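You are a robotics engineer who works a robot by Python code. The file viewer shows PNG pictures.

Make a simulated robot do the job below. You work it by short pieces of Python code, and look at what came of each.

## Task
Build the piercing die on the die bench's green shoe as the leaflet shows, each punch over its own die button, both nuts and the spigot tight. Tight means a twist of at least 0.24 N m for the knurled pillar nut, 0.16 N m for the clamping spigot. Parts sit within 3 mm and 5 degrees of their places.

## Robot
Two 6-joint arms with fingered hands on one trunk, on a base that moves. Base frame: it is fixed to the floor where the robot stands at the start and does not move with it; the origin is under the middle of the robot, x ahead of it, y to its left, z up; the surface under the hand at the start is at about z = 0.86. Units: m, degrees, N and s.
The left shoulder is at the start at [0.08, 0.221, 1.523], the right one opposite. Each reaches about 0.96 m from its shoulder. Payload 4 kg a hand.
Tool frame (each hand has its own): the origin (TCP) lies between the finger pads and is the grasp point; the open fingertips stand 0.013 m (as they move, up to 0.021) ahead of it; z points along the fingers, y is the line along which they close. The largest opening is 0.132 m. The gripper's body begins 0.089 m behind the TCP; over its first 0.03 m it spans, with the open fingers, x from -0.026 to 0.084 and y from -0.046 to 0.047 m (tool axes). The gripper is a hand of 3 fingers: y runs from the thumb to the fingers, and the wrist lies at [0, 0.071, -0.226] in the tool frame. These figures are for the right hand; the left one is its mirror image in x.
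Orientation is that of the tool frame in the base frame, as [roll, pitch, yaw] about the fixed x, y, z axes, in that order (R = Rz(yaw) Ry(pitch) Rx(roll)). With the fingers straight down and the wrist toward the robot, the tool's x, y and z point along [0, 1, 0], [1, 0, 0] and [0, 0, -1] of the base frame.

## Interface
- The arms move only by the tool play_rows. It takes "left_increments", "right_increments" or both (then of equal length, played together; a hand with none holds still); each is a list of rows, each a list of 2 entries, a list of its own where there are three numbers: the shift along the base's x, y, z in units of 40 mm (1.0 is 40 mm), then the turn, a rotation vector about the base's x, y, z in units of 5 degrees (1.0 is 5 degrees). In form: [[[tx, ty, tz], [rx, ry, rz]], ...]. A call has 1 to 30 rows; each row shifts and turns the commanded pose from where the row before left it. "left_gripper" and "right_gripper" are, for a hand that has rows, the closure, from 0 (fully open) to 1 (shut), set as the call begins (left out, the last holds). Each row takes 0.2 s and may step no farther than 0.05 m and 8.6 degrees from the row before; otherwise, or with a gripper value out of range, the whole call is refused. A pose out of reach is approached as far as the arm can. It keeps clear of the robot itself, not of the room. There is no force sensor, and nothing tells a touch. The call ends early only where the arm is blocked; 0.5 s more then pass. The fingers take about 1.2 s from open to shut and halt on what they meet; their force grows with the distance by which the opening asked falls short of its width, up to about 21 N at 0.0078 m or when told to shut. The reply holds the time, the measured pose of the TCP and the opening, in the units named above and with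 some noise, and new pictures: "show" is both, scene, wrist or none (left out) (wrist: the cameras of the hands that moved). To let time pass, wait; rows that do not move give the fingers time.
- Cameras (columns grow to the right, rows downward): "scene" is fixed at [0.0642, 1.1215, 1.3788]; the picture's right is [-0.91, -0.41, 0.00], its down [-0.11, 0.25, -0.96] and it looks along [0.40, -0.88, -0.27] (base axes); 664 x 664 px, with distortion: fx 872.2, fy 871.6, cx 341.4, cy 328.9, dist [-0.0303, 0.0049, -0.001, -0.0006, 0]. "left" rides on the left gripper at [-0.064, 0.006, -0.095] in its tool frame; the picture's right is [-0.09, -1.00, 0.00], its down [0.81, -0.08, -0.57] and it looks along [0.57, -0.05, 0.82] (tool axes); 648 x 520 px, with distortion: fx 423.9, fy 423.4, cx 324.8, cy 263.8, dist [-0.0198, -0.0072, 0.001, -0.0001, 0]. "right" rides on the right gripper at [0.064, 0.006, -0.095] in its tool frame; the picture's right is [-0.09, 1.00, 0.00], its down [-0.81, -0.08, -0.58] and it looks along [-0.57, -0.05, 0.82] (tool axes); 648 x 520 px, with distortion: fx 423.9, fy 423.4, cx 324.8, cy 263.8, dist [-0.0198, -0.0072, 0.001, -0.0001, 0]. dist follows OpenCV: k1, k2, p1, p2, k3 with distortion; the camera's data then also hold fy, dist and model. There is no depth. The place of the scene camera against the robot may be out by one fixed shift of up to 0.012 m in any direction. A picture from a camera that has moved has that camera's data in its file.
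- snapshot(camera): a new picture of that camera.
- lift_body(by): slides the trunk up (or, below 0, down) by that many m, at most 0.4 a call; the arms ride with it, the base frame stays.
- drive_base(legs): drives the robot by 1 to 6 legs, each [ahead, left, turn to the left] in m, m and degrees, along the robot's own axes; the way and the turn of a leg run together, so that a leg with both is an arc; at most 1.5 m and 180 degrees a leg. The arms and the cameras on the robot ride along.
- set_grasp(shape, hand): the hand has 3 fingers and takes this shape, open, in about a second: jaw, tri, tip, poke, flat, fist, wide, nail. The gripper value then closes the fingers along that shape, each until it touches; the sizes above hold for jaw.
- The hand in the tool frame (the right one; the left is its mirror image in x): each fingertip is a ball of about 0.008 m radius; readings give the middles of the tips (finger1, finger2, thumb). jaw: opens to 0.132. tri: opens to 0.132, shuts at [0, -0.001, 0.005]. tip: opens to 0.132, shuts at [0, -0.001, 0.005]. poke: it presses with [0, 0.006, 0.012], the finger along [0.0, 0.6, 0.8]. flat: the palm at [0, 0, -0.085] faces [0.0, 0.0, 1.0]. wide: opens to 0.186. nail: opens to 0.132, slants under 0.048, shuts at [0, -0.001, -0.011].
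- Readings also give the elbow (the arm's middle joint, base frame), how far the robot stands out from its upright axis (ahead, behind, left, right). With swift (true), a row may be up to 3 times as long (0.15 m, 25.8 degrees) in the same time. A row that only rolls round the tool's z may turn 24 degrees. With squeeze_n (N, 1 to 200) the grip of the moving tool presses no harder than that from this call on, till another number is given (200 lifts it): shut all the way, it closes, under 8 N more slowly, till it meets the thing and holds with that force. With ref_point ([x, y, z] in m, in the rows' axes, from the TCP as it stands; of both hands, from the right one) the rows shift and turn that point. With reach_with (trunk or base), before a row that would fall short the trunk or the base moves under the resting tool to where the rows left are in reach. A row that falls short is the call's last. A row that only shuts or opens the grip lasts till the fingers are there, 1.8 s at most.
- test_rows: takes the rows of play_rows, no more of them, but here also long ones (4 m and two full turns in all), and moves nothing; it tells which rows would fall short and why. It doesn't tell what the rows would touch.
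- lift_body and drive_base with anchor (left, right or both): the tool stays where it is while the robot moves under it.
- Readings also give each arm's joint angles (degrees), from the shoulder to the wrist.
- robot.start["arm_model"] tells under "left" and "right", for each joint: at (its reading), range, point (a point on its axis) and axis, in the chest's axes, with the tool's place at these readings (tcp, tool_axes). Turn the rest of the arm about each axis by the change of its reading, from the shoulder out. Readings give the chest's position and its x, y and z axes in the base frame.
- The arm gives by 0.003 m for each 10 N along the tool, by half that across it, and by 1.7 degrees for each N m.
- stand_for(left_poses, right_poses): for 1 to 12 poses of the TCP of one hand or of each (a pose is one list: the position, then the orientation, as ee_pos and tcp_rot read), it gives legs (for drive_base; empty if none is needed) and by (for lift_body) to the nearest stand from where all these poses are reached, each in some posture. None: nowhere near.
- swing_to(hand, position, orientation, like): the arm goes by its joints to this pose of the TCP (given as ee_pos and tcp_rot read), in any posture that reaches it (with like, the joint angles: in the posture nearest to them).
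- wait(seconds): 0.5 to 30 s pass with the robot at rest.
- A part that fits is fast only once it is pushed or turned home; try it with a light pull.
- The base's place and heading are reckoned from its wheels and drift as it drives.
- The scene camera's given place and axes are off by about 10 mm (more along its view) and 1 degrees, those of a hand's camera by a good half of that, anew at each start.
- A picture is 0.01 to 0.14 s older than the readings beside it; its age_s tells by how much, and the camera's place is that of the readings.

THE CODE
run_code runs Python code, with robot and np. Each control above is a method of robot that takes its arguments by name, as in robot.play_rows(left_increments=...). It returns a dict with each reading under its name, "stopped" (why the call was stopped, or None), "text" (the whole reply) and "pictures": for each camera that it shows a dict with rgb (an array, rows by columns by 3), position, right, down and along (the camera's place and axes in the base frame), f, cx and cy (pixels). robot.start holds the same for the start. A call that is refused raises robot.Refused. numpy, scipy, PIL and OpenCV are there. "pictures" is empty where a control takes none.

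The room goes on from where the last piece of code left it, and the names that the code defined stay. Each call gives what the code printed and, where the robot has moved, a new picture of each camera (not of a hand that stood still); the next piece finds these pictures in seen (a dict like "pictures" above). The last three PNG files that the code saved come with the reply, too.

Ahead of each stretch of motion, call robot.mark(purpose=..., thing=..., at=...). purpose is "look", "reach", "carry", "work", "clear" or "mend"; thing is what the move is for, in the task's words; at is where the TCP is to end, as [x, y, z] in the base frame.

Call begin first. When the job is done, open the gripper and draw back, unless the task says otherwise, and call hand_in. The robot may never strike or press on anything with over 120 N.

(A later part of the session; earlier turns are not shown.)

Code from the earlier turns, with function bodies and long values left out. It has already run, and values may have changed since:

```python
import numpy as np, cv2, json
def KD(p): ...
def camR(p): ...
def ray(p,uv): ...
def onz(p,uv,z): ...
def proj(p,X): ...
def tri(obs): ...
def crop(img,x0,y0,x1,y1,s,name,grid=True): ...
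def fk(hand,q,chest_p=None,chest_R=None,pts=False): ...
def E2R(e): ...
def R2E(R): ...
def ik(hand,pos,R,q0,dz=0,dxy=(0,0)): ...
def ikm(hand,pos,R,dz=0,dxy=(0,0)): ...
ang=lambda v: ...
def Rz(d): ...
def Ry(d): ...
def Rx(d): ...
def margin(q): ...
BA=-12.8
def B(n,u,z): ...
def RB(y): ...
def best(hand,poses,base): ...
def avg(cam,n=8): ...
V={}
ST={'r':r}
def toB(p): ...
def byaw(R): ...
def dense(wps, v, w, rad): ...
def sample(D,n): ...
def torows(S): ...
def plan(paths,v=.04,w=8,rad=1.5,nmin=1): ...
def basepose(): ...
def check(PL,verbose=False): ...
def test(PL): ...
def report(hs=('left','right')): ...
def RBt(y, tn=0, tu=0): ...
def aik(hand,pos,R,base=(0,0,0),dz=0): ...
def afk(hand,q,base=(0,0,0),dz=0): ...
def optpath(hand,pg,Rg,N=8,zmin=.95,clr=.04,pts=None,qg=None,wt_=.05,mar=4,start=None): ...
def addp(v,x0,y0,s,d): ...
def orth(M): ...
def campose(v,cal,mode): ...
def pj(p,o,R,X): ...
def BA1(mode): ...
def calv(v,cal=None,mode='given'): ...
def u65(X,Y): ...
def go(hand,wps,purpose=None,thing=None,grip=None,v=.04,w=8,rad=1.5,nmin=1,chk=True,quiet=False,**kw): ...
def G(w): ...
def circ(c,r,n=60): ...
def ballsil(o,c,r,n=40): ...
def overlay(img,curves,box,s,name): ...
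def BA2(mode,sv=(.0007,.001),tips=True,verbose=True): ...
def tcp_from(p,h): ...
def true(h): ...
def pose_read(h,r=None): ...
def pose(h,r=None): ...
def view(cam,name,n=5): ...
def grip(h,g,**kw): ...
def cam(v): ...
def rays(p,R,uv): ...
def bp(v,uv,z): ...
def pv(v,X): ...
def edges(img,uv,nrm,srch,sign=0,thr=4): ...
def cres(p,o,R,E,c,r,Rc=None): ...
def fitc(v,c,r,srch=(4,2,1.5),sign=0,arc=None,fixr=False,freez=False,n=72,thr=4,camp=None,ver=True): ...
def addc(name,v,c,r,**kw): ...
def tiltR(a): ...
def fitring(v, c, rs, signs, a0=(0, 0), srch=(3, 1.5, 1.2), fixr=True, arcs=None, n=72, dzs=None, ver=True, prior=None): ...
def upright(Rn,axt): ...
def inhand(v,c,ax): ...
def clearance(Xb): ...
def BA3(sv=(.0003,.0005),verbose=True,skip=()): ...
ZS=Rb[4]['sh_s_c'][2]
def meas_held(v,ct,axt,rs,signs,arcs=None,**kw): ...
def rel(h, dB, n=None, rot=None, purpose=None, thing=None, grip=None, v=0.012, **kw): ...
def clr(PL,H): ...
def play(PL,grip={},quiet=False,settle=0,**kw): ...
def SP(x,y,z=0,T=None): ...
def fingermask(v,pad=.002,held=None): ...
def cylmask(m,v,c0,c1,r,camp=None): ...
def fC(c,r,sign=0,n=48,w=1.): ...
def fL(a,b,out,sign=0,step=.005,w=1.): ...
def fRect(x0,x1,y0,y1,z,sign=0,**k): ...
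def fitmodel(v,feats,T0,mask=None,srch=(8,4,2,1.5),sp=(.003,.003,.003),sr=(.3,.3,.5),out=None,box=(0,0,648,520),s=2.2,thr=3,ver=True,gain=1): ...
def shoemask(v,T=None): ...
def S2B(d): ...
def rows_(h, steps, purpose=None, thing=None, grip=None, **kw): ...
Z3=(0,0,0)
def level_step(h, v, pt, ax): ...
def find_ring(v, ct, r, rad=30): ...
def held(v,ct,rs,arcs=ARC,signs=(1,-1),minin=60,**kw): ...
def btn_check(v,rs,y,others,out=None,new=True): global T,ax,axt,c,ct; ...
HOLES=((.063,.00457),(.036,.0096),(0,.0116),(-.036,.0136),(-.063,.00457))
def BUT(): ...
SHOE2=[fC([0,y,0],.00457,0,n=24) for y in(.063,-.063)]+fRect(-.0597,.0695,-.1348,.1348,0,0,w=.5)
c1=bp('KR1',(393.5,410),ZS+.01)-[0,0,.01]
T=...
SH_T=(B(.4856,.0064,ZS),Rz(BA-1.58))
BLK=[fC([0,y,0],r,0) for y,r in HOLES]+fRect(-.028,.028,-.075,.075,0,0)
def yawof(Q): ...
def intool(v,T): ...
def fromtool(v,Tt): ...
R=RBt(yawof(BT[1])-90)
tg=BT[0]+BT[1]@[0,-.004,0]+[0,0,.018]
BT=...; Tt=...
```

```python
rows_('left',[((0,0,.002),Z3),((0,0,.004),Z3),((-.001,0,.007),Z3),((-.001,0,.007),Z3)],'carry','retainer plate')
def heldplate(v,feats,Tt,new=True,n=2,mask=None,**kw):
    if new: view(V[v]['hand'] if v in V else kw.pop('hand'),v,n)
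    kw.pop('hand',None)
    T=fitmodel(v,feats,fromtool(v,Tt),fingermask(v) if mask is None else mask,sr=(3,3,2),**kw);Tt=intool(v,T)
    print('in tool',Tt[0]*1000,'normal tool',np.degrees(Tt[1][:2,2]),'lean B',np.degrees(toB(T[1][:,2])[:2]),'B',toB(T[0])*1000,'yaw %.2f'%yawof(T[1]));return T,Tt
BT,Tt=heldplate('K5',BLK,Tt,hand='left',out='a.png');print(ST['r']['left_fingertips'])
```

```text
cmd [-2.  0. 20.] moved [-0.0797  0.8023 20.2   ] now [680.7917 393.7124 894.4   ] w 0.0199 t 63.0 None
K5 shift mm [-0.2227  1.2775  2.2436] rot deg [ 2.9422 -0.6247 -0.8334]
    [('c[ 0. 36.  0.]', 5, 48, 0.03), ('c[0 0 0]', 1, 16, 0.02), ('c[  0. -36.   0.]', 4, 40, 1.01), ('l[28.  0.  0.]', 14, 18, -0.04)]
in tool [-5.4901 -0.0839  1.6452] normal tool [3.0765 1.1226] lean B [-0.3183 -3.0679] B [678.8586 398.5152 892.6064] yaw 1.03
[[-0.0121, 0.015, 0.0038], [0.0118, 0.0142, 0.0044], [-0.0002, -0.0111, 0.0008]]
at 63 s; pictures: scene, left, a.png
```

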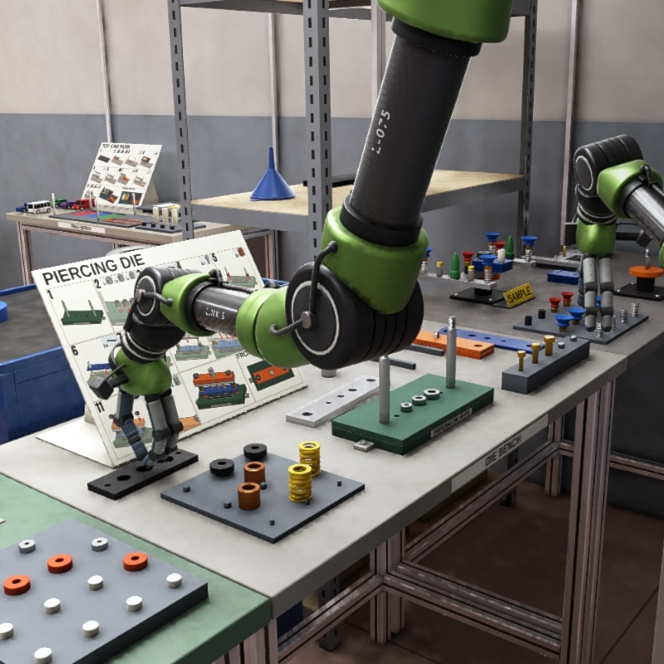

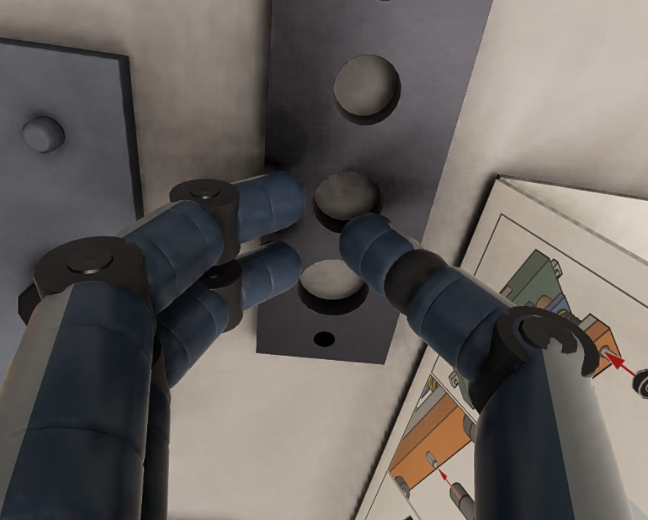

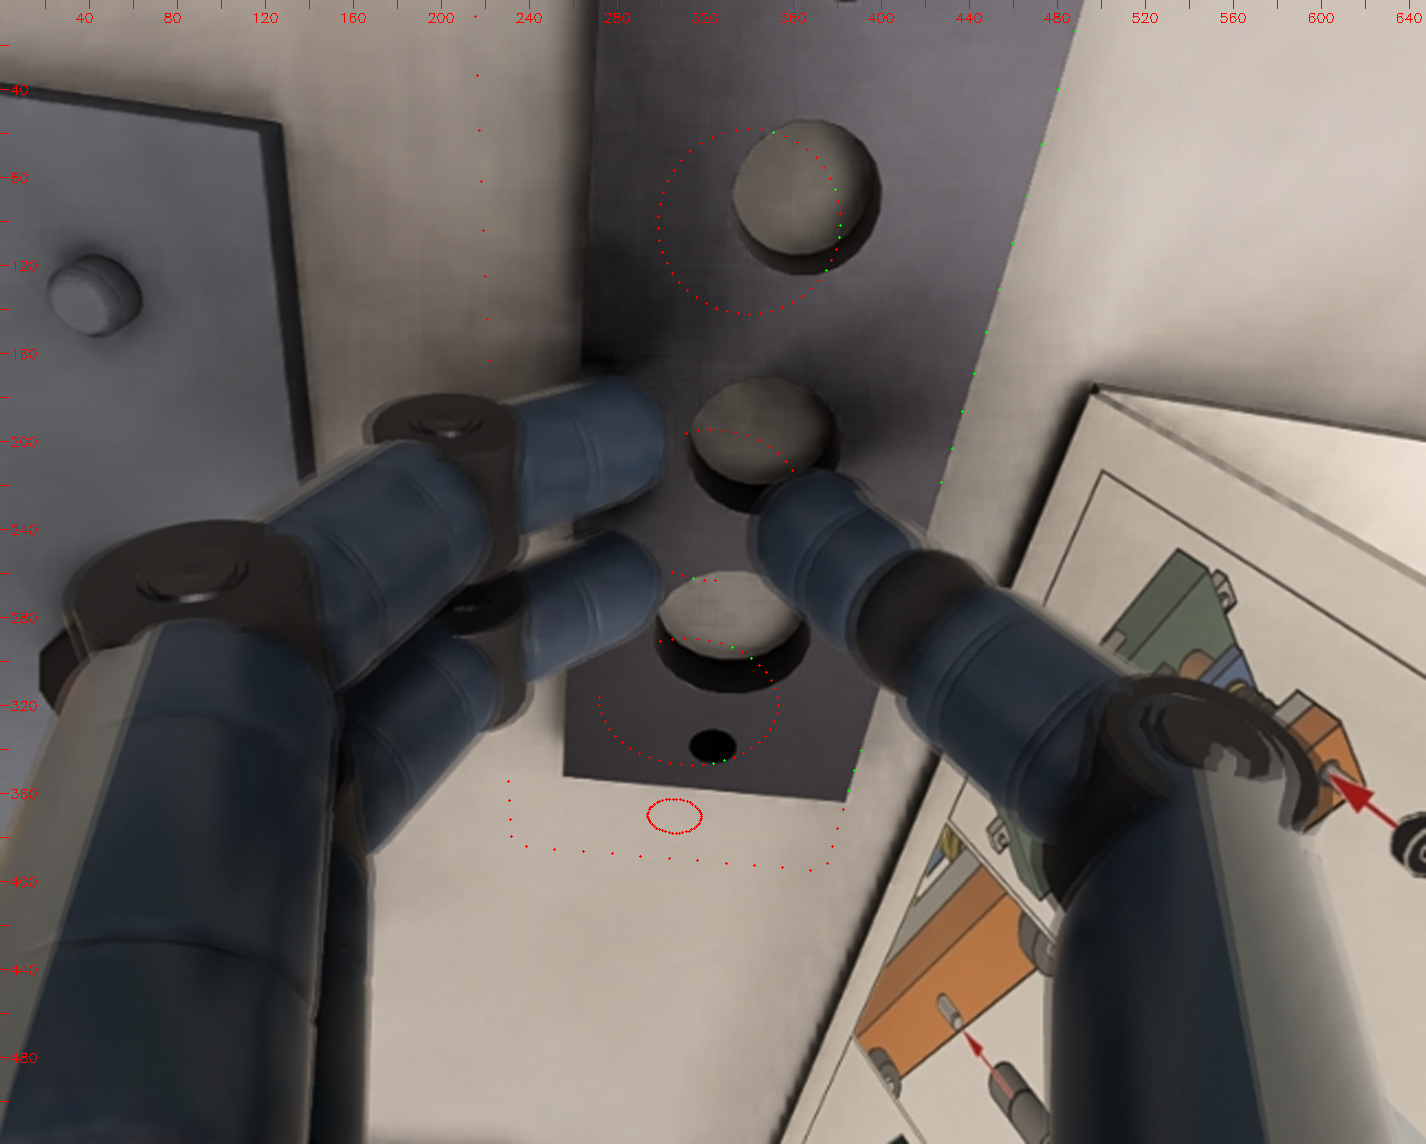

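```python
view('left','K6',3)
c1,_,_=fitc('K6',bp('K6',(333,287),.8697),.0136,sign=0,srch=(5,2,1.2))
BT=fitmodel('K6',BLK,(c1+B(0,.036,0),Rz(BA+1.0)),fingermask('K6'),sr=(.3,.3,3),srch=(10,5,2,1.5),out='a.png')
print(toB(BT[0])*1000,yawof(BT[1]));Tt=intool('K6',BT);print(Tt[0]*1000)
for uv in((499,178),(440,325),(400,420),(362,512)): print('leaflet edge in plate frame',BT[1].T@(bp('K6',uv,BT[0][2]-.006)-BT[0])*1000)
crop(V['K4']['rgb'],150,140,500,330,4.5,'b.png')
crop(view('scene','S2')['rgb'],80,390,220,510,9,'c.png')
```

```text
K6 B [686.6844 360.5798 869.7   ] dia 26.96 n 57/72 rms 0.24
K6 shift mm [-0.0186 -0.1199 -0.2013] rot deg [-0.0296  0.2029 -0.9628]
    [('c[ 0. 36.  0.]', 44, 48, 0.03), ('c[0 0 0]', 33, 36, 0.05), ('c[  0. -36.   0.]', 23, 23, 0.17), ('c[  0. -63.   0.]', 48, 48, 0.29), ('l[-28.   0.   0.]', 11, 12, -0.08), ('l[28.  0.  0.]', 18, 18, 0.06), ('l[  0. -75.   0.]', 11, 11, -0.03)]
[686.6679 396.4596 869.4987] 0.03718144707726445
[-3.2169 -8.1616 24.6538]
leaflet edge in plate frame [49.587  13.1532 -5.8175]
leaflet edge in plate frame [ 48.5604 -54.402   -5.858 ]
leaflet edge in plate frame [  46.8074 -121.8194   -5.901 ]
leaflet edge in plate frame [  44.9087 -222.7153   -5.9628]
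at 63 s; pictures: a.png, b.png, c.png
```

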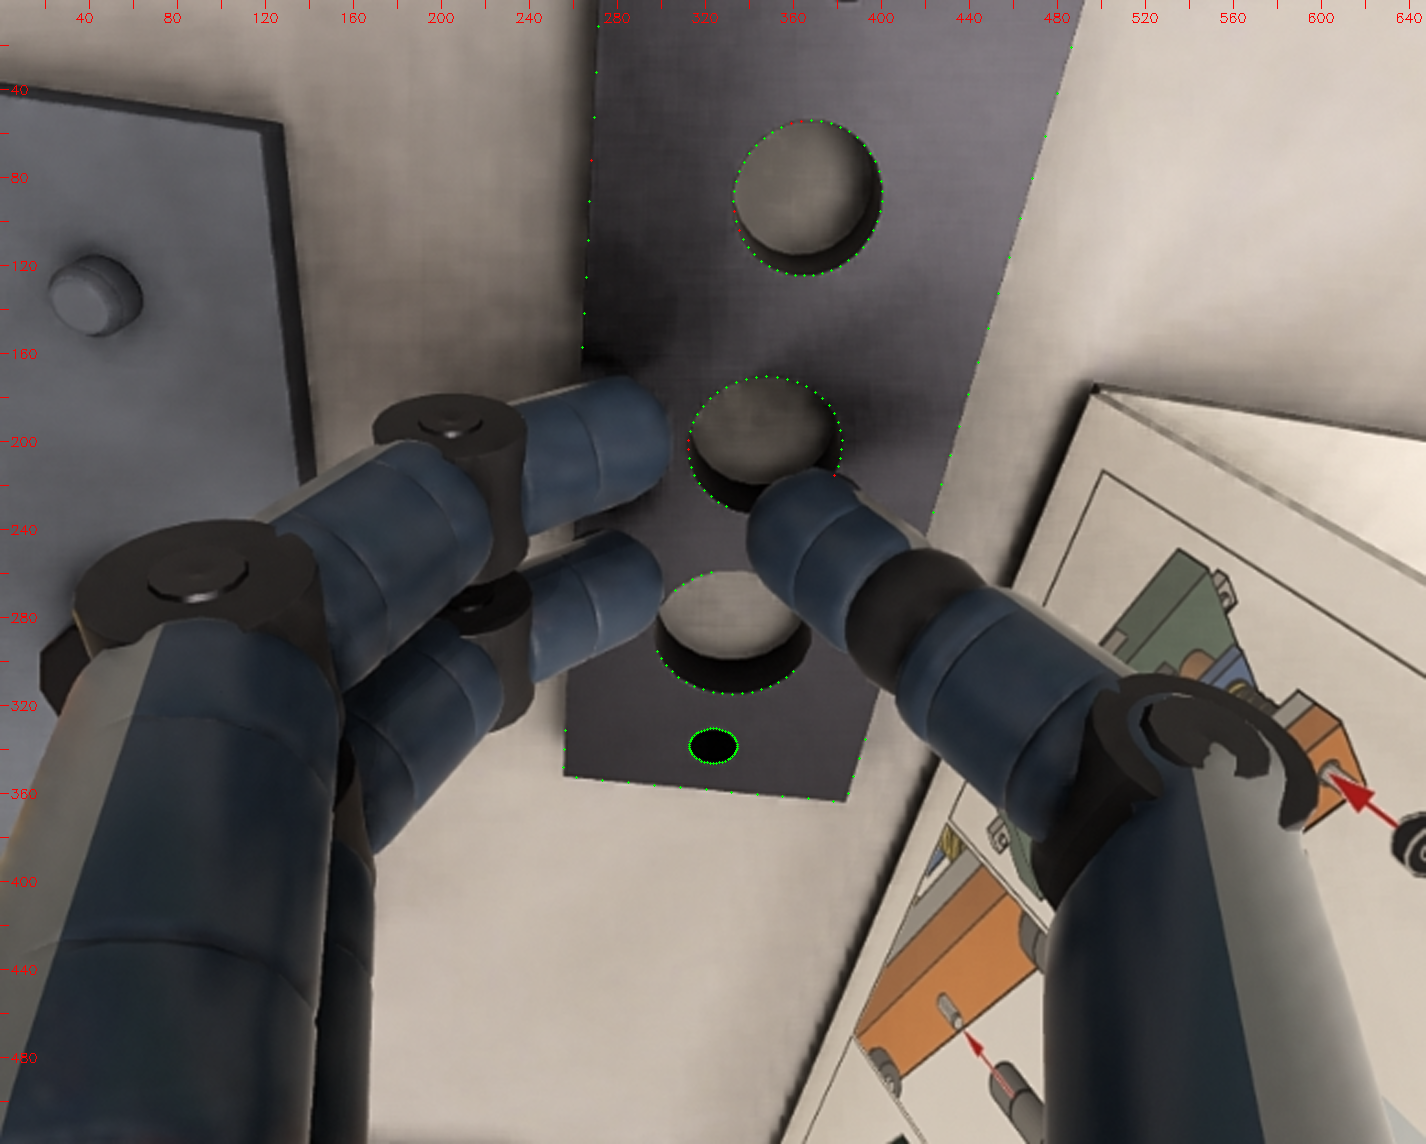

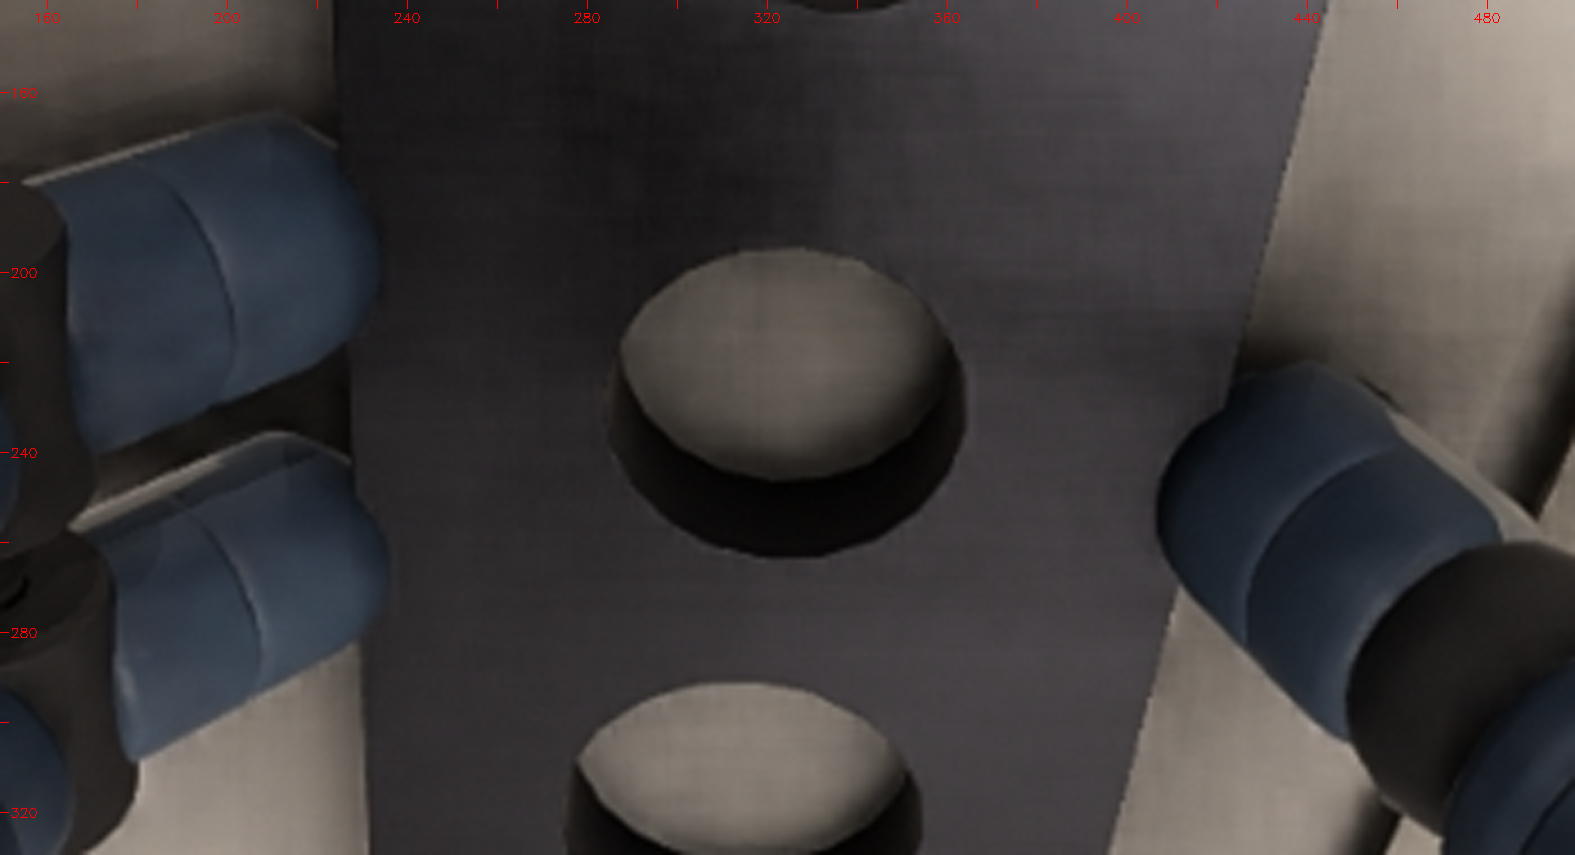

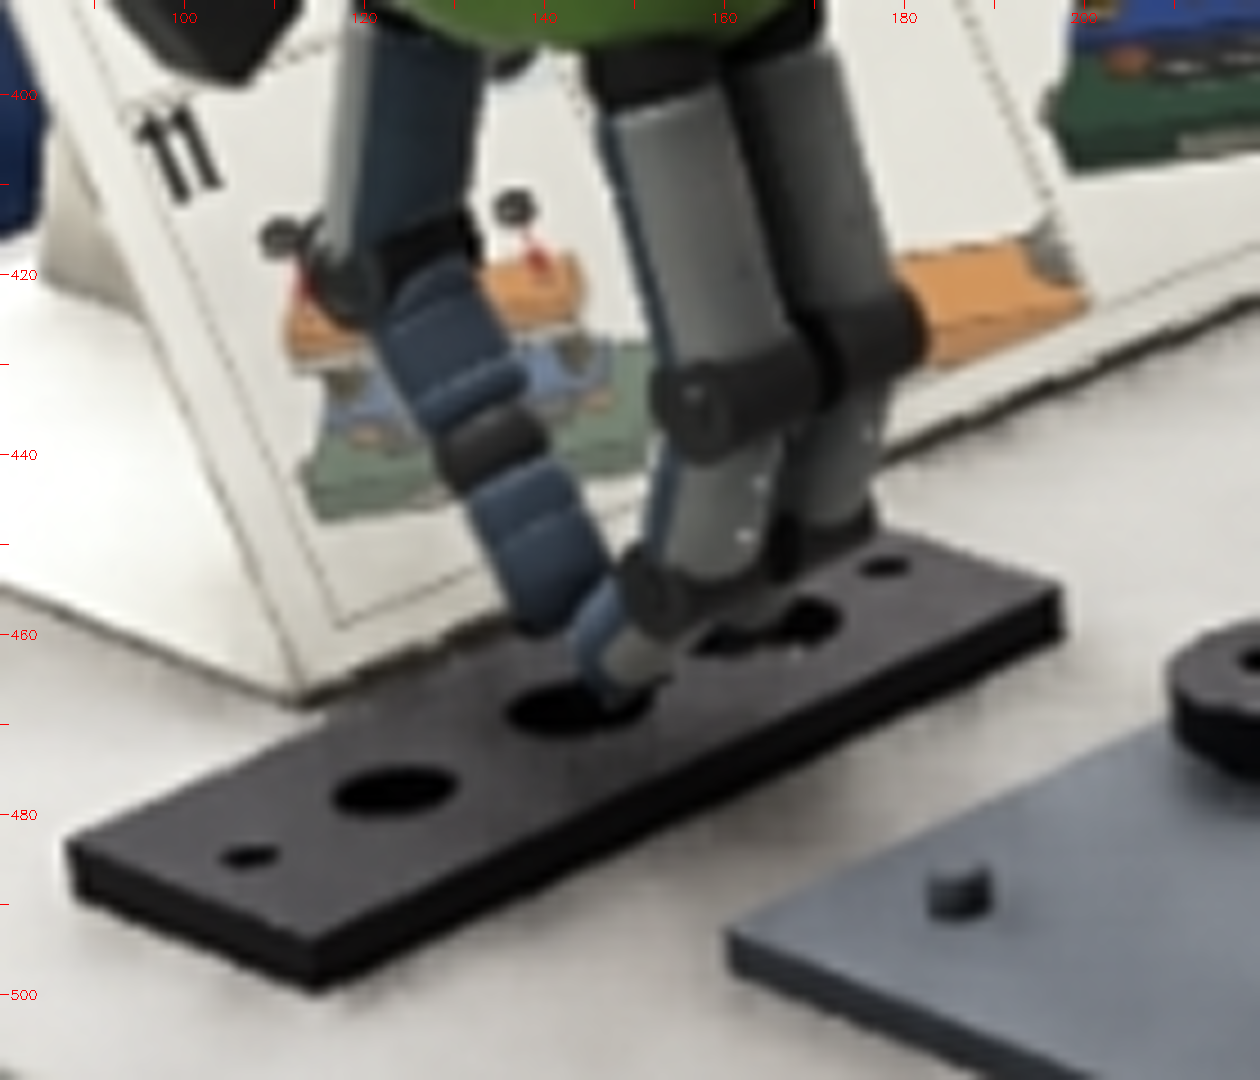

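```python
R=RBt(yawof(BT[1])-90,-1.3);tg=BT[0]+BT[1]@[-.001,-.003,0]+[0,0,.019]
grip('left',G(.063))
go('left',[(tg,R)],'mend','retainer plate',v=.01,settle=1)
view('left','K7',2);BT=fitmodel('K7',BLK,BT,fingermask('K7'),sr=(.3,.3,1),ver=False)
Tt=intool('K7',BT);print(Tt[0]*1000,Tt[1],V['K7']['tips'])
```

```text
w 0.0622 [[-0.0123, 0.0393, 0.0056], [0.012, 0.039, 0.0057], [-0.0006, -0.0404, 0.004]] None 64.3
left B [0.6866 0.3943 0.888 ] byaw 270.12 z [-0.0265  0.0002 -0.9996] w 0.063 [5.0, 16.6, 0.0, 70.3, -10.2, -49.3, -163.6]
t 65.3 stopped None base [0.0713, 0.2981, -30.1] chest z 1.5231
  err mm [ 0.8831  0.8613 -0.5431] deg [0.0589 0.2094 0.0819]
[-3.2379 -1.2647 18.5674] [[ 0.0047 -1.      0.001 ]
 [-0.9998 -0.0047  0.0211]
 [-0.0211 -0.0011 -0.9998]] [[-0.0123  0.0393  0.0056]
 [ 0.012   0.039   0.0057]
 [ 0.0002 -0.0408  0.0038]]
at 65 s; pictures: scene, left
```

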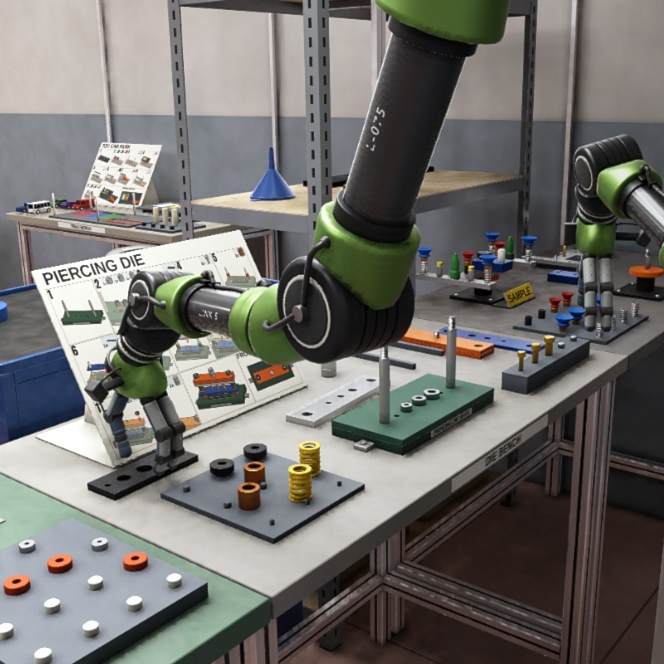

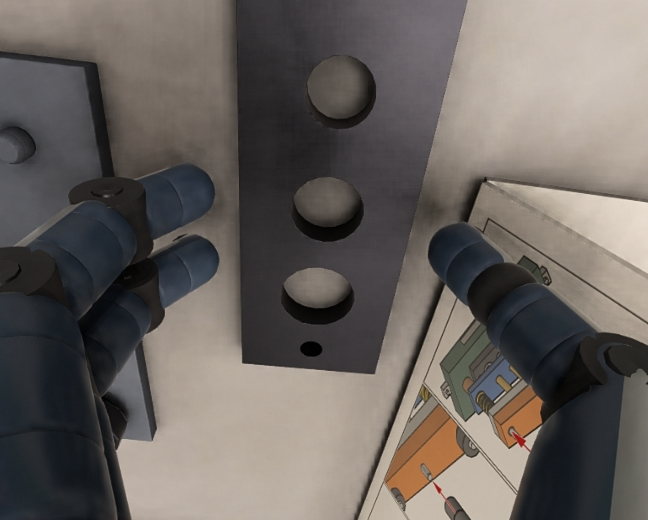

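```python
rows_('left',[((-.0007,0,-.005),Z3),((0,0,-.006),Z3),((0,0,-.004),Z3),((0,0,-.003),Z3),(Z3,Z3)],'mend','retainer plate')
def tipdepth(v,T,th):
    tp,tR=V[v]['tt'];print('tips in part frame (z over bench)',[(np.round((T[1].T@(tp+tR@t-T[0])+[0,0,th])*1000,1)).tolist() for t in V[v]['tips']])
view('left','K8',2);BT=fitmodel('K8',BLK,BT,fingermask('K8'),sr=(.3,.3,1))
Tt=intool('K8',BT);print(Tt[0]*1000,Tt[1][:,2],V['K8']['tips']);tipdepth('K8',BT,.01)
```

```text
cmd [ -0.7   0.  -18. ] moved [  0.0665  -0.2925 -14.8   ] now [686.8509 394.5763 874.1   ] w 0.0621 t 66.6 None
K8 shift mm [-1.6389 -0.4255  0.8717] rot deg [ 0.0213 -0.0426  0.1865]
    [('c[ 0. 36.  0.]', 42, 48, 0.02), ('c[0 0 0]', 45, 48, 0.22), ('c[  0. -36.   0.]', 44, 48, 0.22), ('c[  0. -63.   0.]', 48, 48, 0.32), ('l[-28.   0.   0.]', 26, 26, -0.1), ('l[28.  0.  0.]', 25, 27, 0.02), ('l[  0. -75.   0.]', 11, 11, -0.16)]
[-3.1959 -1.0263  3.8091] [ 0.0009  0.0125 -0.9999] [[-0.0123  0.0393  0.0056]
 [ 0.012   0.039   0.0057]
 [-0.0003 -0.0411  0.0041]]
tips in part frame (z over bench) [[-40.4, 9.0, 8.7], [-40.0, -15.3, 8.6], [40.1, -2.8, 9.2]]
at 67 s; pictures: scene, left
```

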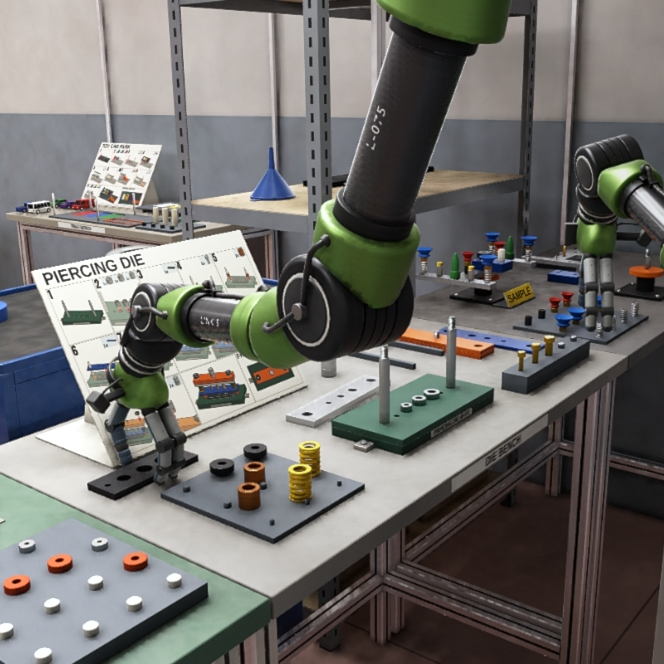

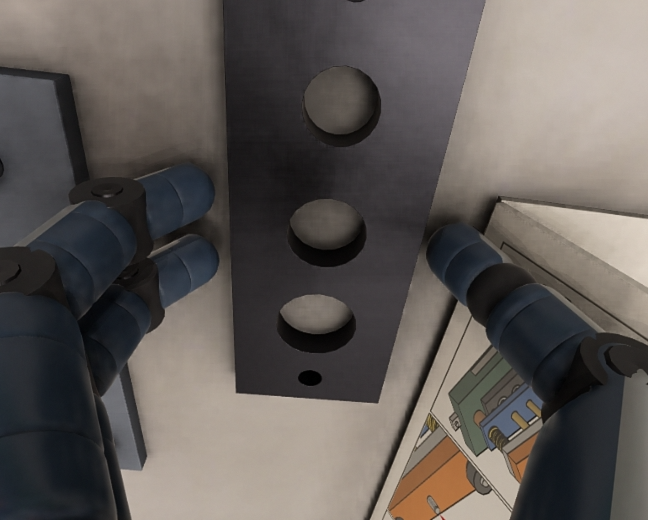

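```python
T7=fitmodel('K7',BLK,BT,fingermask('K7'),sr=(.3,.3,1),ver=False)
crop(V['K7']['rgb'],400,150,560,330,6,'a.png');crop(V['K8']['rgb'],400,170,560,350,6,'b.png')
crop(view('scene','S3',8)['rgb'],90,410,210,500,11,'c.png')
for v,T_,uv in(('K7',T7,(486,179)),('K8',BT,(499.5,198))): print(T_[1].T@(bp(v,uv,T_[0][2]-.006)-T_[0])*1000)
print(ST['r']['text'])
```

```text
[49.3997 13.8075 -5.7237]
[49.0009 14.0317 -5.7937]
time: 66.6
left_ee_pos: [0.7572, 0.2326, 0.8741]
left_tcp_rot: [179.0, 0.0, -102.7]
left_grip_width: 0.0621
left_shape: jaw
left_fingertips: [[-0.0123, 0.0393, 0.0056], [0.012, 0.039, 0.0057], [-0.0003, -0.0411, 0.0041]]
left_joint angles: [5.0, 16.9, 0.0, 67.1, -10.9, -46.1, -162.8]
left_elbow: [0.3841, 0.3871, 1.1756]
right_ee_pos: [0.2351, -0.2078, 1.0326]
right_tcp_rot: [179.9, -0.1, -162.6]
right_grip_width: 0.1317
right_shape: jaw
right_fingertips: [[0.0114, 0.0735, 0.0053], [-0.0118, 0.0739, 0.0047], [0.0004, -0.075, 0.0039]]
right_joint angles: [19.0, -13.4, 0.0, 128.4, -15.2, -77.9, -158.2]
right_elbow: [0.0007, 0.1088, 1.1477]
left joints allow a turn about the tool's z of: [0.0, -100.0]
trunk travel left (down, up): [-0.775, 0.065]
robot x, y, heading: [0.0713, 0.2982, -30.1]
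stands out: [0.699, 0.29, 0.369, 0.427]
chest position: [0.0728, 0.299, 1.5224]
chest axes: [[0.8659, -0.5002, -0.0009], [0.5002, 0.8659, 0.0003], [0.0006, -0.0007, 1.0]]
at 67 s; pictures: a.png, b.png, c.png
```

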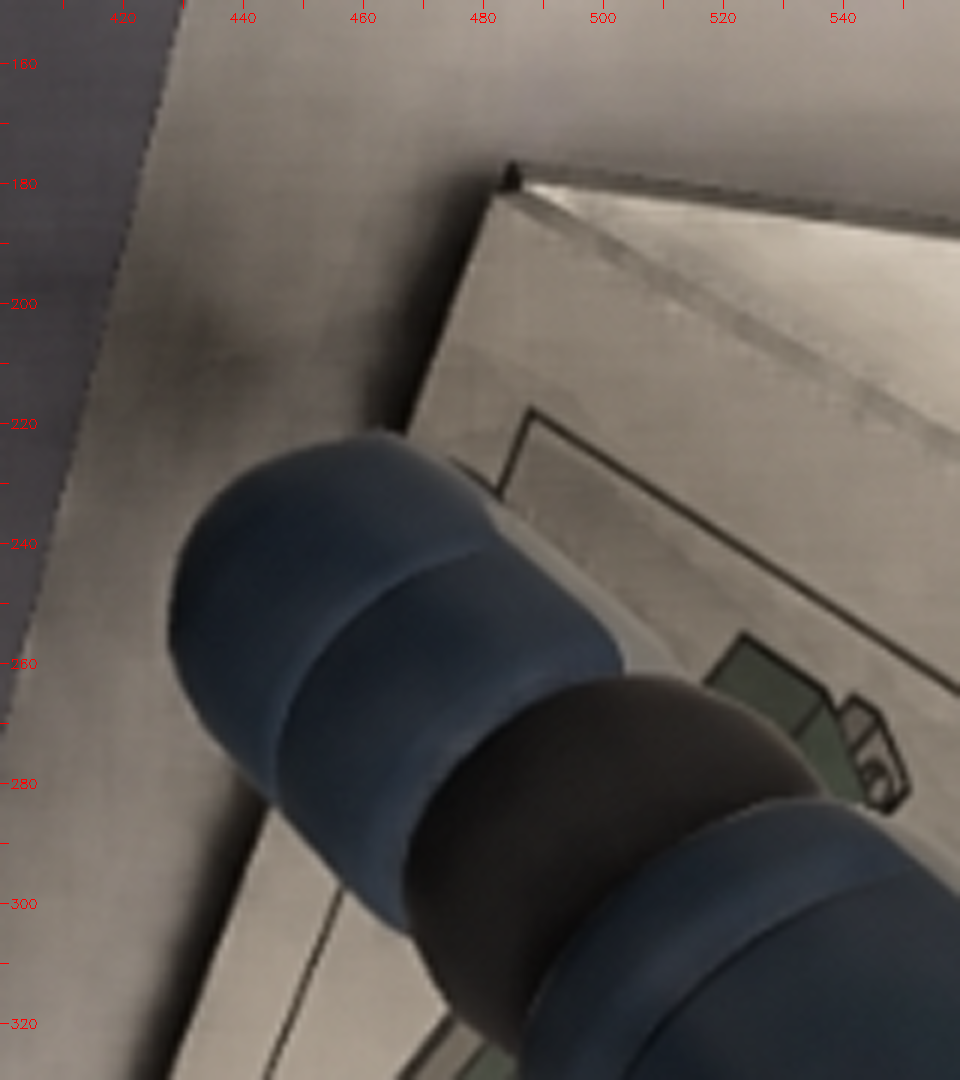

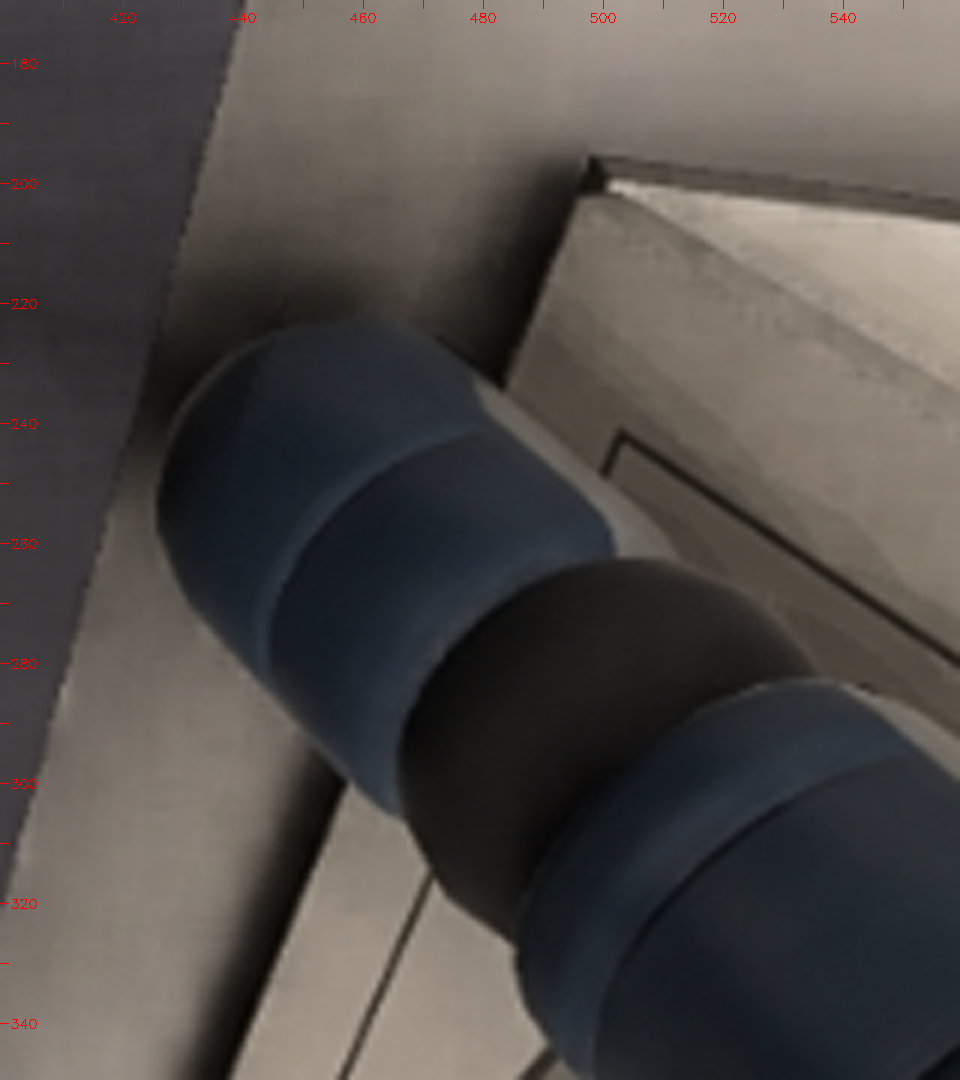

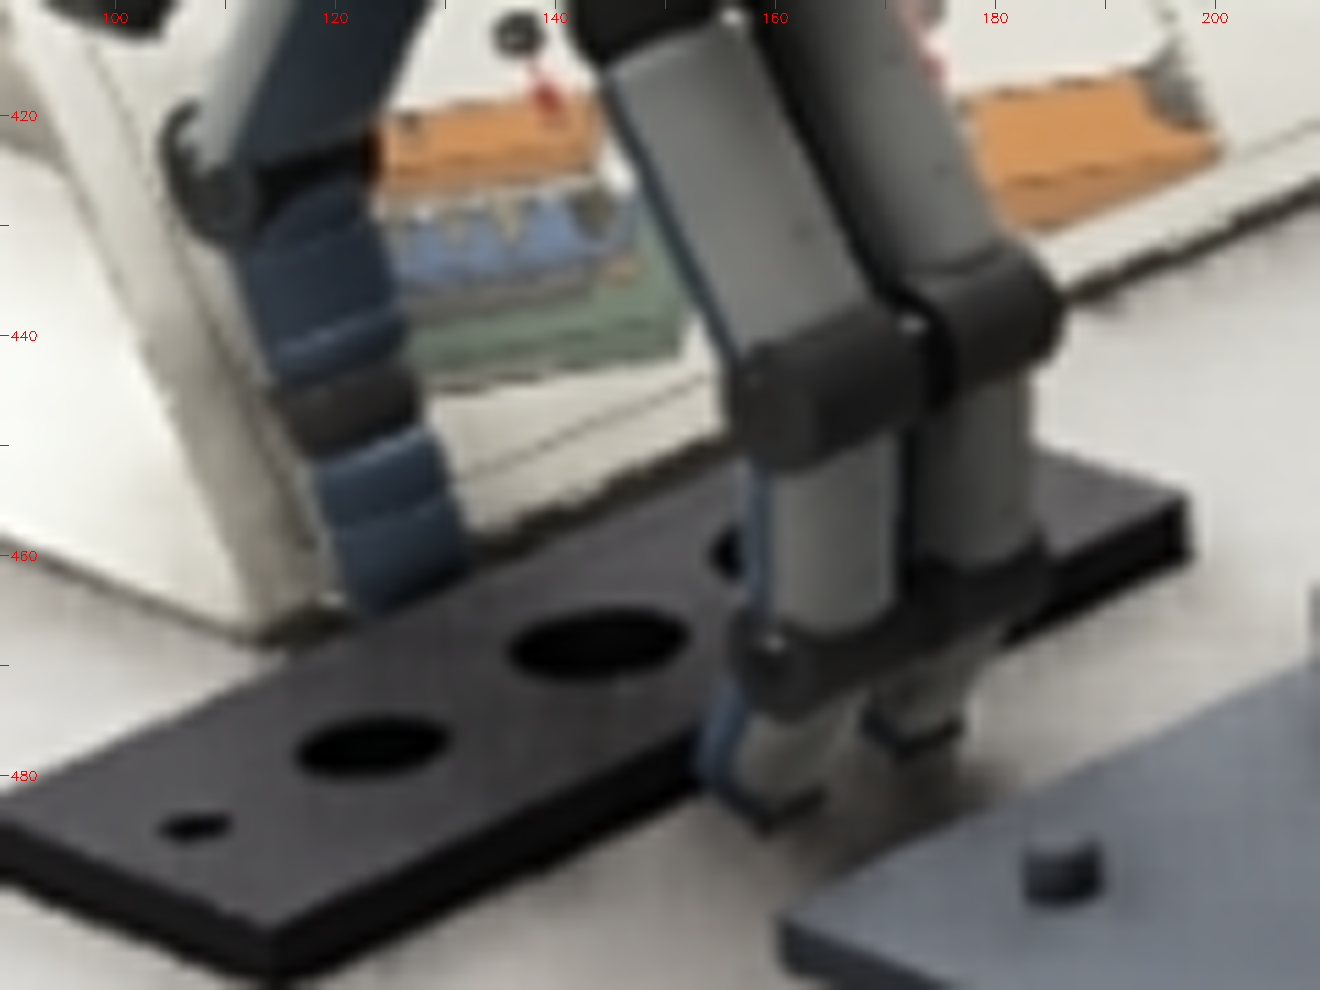

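```python
grip('left',G(.057))
view('left','K9',2);BT=fitmodel('K9',BLK,BT,fingermask('K9'),sr=(.3,.3,1),ver=False)
Tt=intool('K9',BT);print(Tt[0]*1000,Tt[1][:,2],V['K9']['tips']);tipdepth('K9',BT,.01)
crop(V['K9']['rgb'],150,140,500,330,4.5,'b.png')
```

```text
w 0.0565 [[-0.0124, 0.0379, 0.0045], [0.0126, 0.0376, 0.0049], [0.001, -0.0361, 0.0042]] None 67.7
[-3.5593 -0.4129  3.9367] [ 0.0003  0.0103 -0.9999] [[-0.0124  0.0379  0.0045]
 [ 0.0126  0.0376  0.0049]
 [ 0.001  -0.0361  0.0042]]
tips in part frame (z over bench) [[-38.3, 8.7, 9.8], [-38.0, -16.3, 9.4], [35.7, -4.4, 9.4]]
at 68 s; pictures: scene, left, b.png
```

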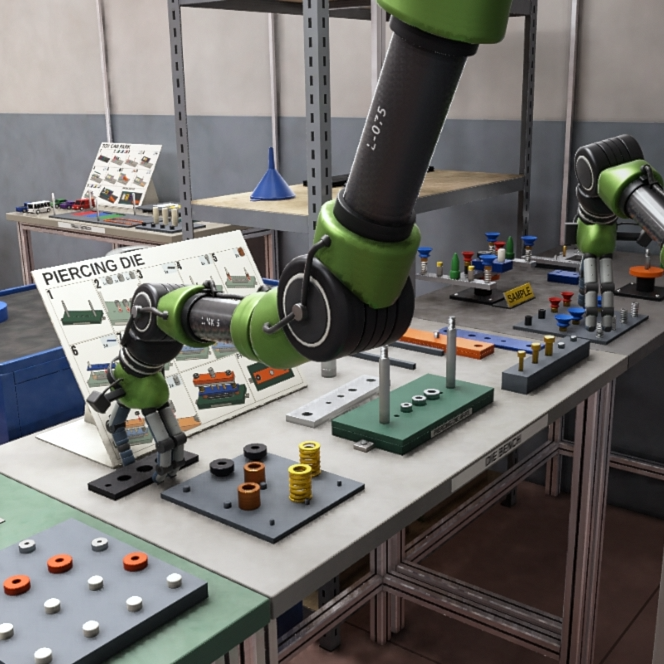

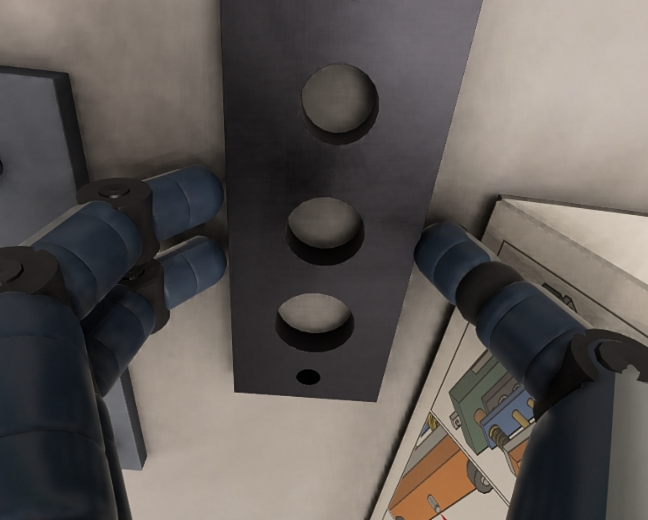

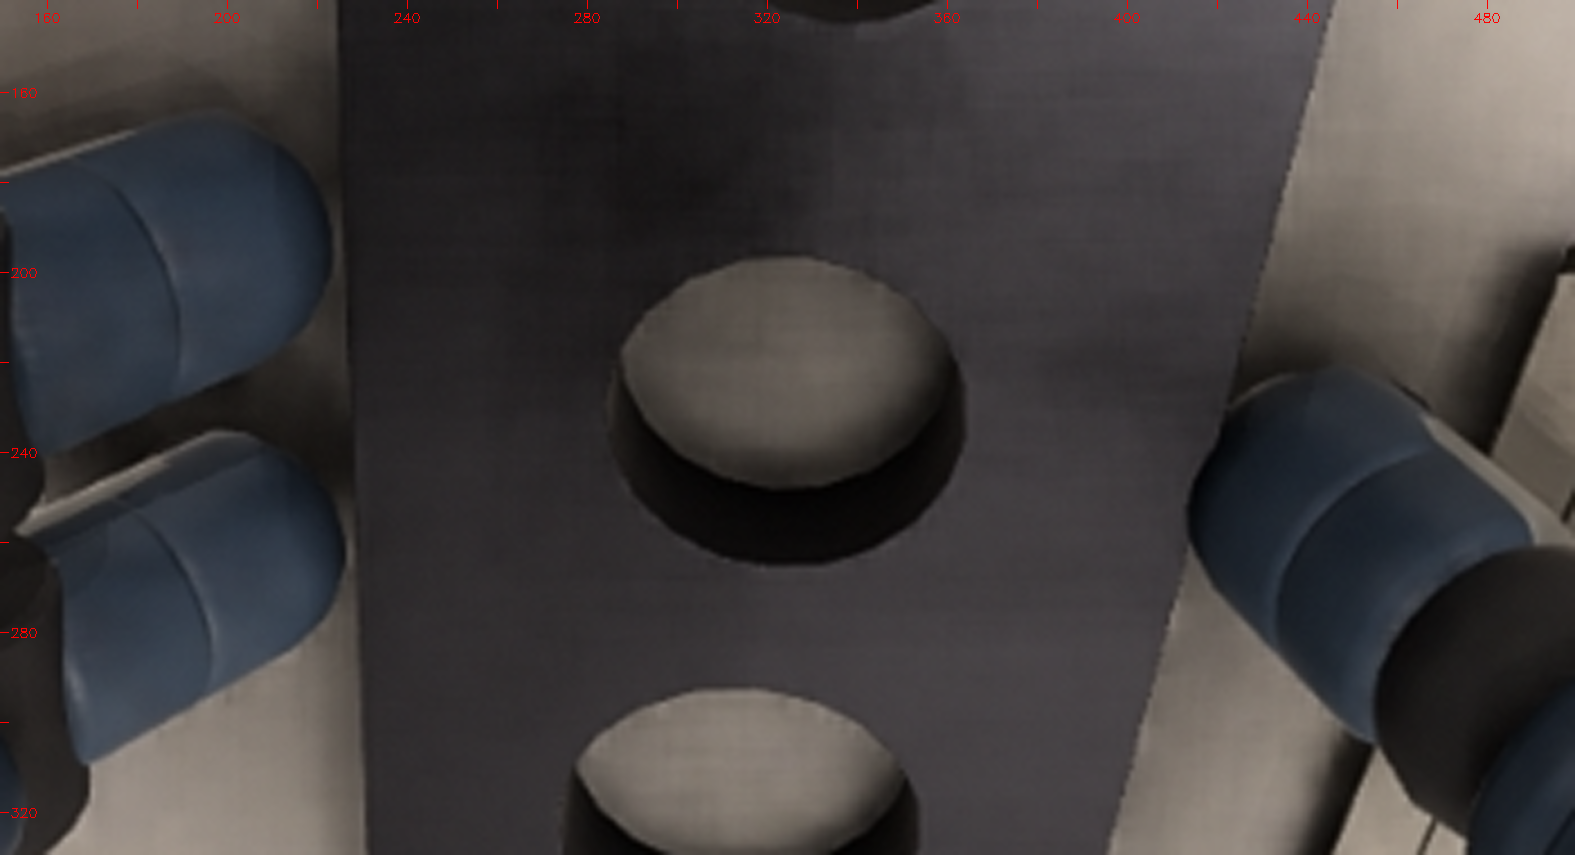

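```python
rows_('left',[((0,0,.006),Z3),((0,0,.014),Z3),((-.008,0,.016),Z3),((-.012,0,.012),Z3),((-.004,0,.003),Z3)],'mend','retainer plate',grip=G(.061))
r=robot.set_grasp(shape='nail',hand='left');ST['r']=r;print(r['left_fingertips'],r['left_grip_width'])
grip('left',G(.062));print(ST['r']['text'])
p=view('left','K10',3);crop(p['rgb'],0,60,648,420,2.4,'a.png')
crop(view('scene','S3',8)['rgb'],90,340,230,490,8,'c.png')
```

```text
cmd [-24.   0.  51.] moved [-25.247    1.4424  47.5   ] now [661.4    395.5622 921.6   ] w 0.0611 t 69.2 None
[[-0.0122, 0.0727, 0.0054], [0.0118, 0.0731, 0.0044], [0.0006, -0.0742, 0.0052]] 0.1306
w 0.0627 [[-0.0122, 0.0391, -0.0003], [0.0128, 0.0389, -0.0016], [-0.0006, -0.0407, -0.0021]] None 72.4
time: 72.4
left_ee_pos: [0.7323, 0.2392, 0.9216]
left_tcp_rot: [178.6, 0.1, -102.6]
left_grip_width: 0.0627
left_shape: nail
left_fingertips: [[-0.0122, 0.0391, -0.0003], [0.0128, 0.0389, -0.0016], [-0.0006, -0.0407, -0.0021]]
left_joint angles: [4.5, 11.9, 0.0, 82.3, -9.6, -56.6, -164.6]
left_elbow: [0.3554, 0.401, 1.1644]
right_ee_pos: [0.2372, -0.2065, 1.034]
right_tcp_rot: [179.9, -0.1, -162.6]
right_grip_width: 0.1317
right_shape: jaw
right_fingertips: [[0.0114, 0.0735, 0.0053], [-0.0118, 0.0739, 0.0047], [0.0004, -0.075, 0.0039]]
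right_joint angles: [19.0, -13.4, 0.0, 128.4, -15.2, -77.9, -158.2]
right_elbow: [0.0007, 0.1088, 1.1477]
left joints allow a turn about the tool's z of: [0.0, -140.0]
trunk travel left (down, up): [-0.775, 0.065]
robot x, y, heading: [0.0713, 0.2981, -30.1]
stands out: [0.681, 0.29, 0.363, 0.426]
chest position: [0.0762, 0.2985, 1.5225]
chest axes: [[0.8658, -0.5003, -0.0018], [0.5003, 0.8658, 0.0001], [0.0015, -0.001, 1.0]]
at 72 s; pictures: scene, left, a.png, c.png
```

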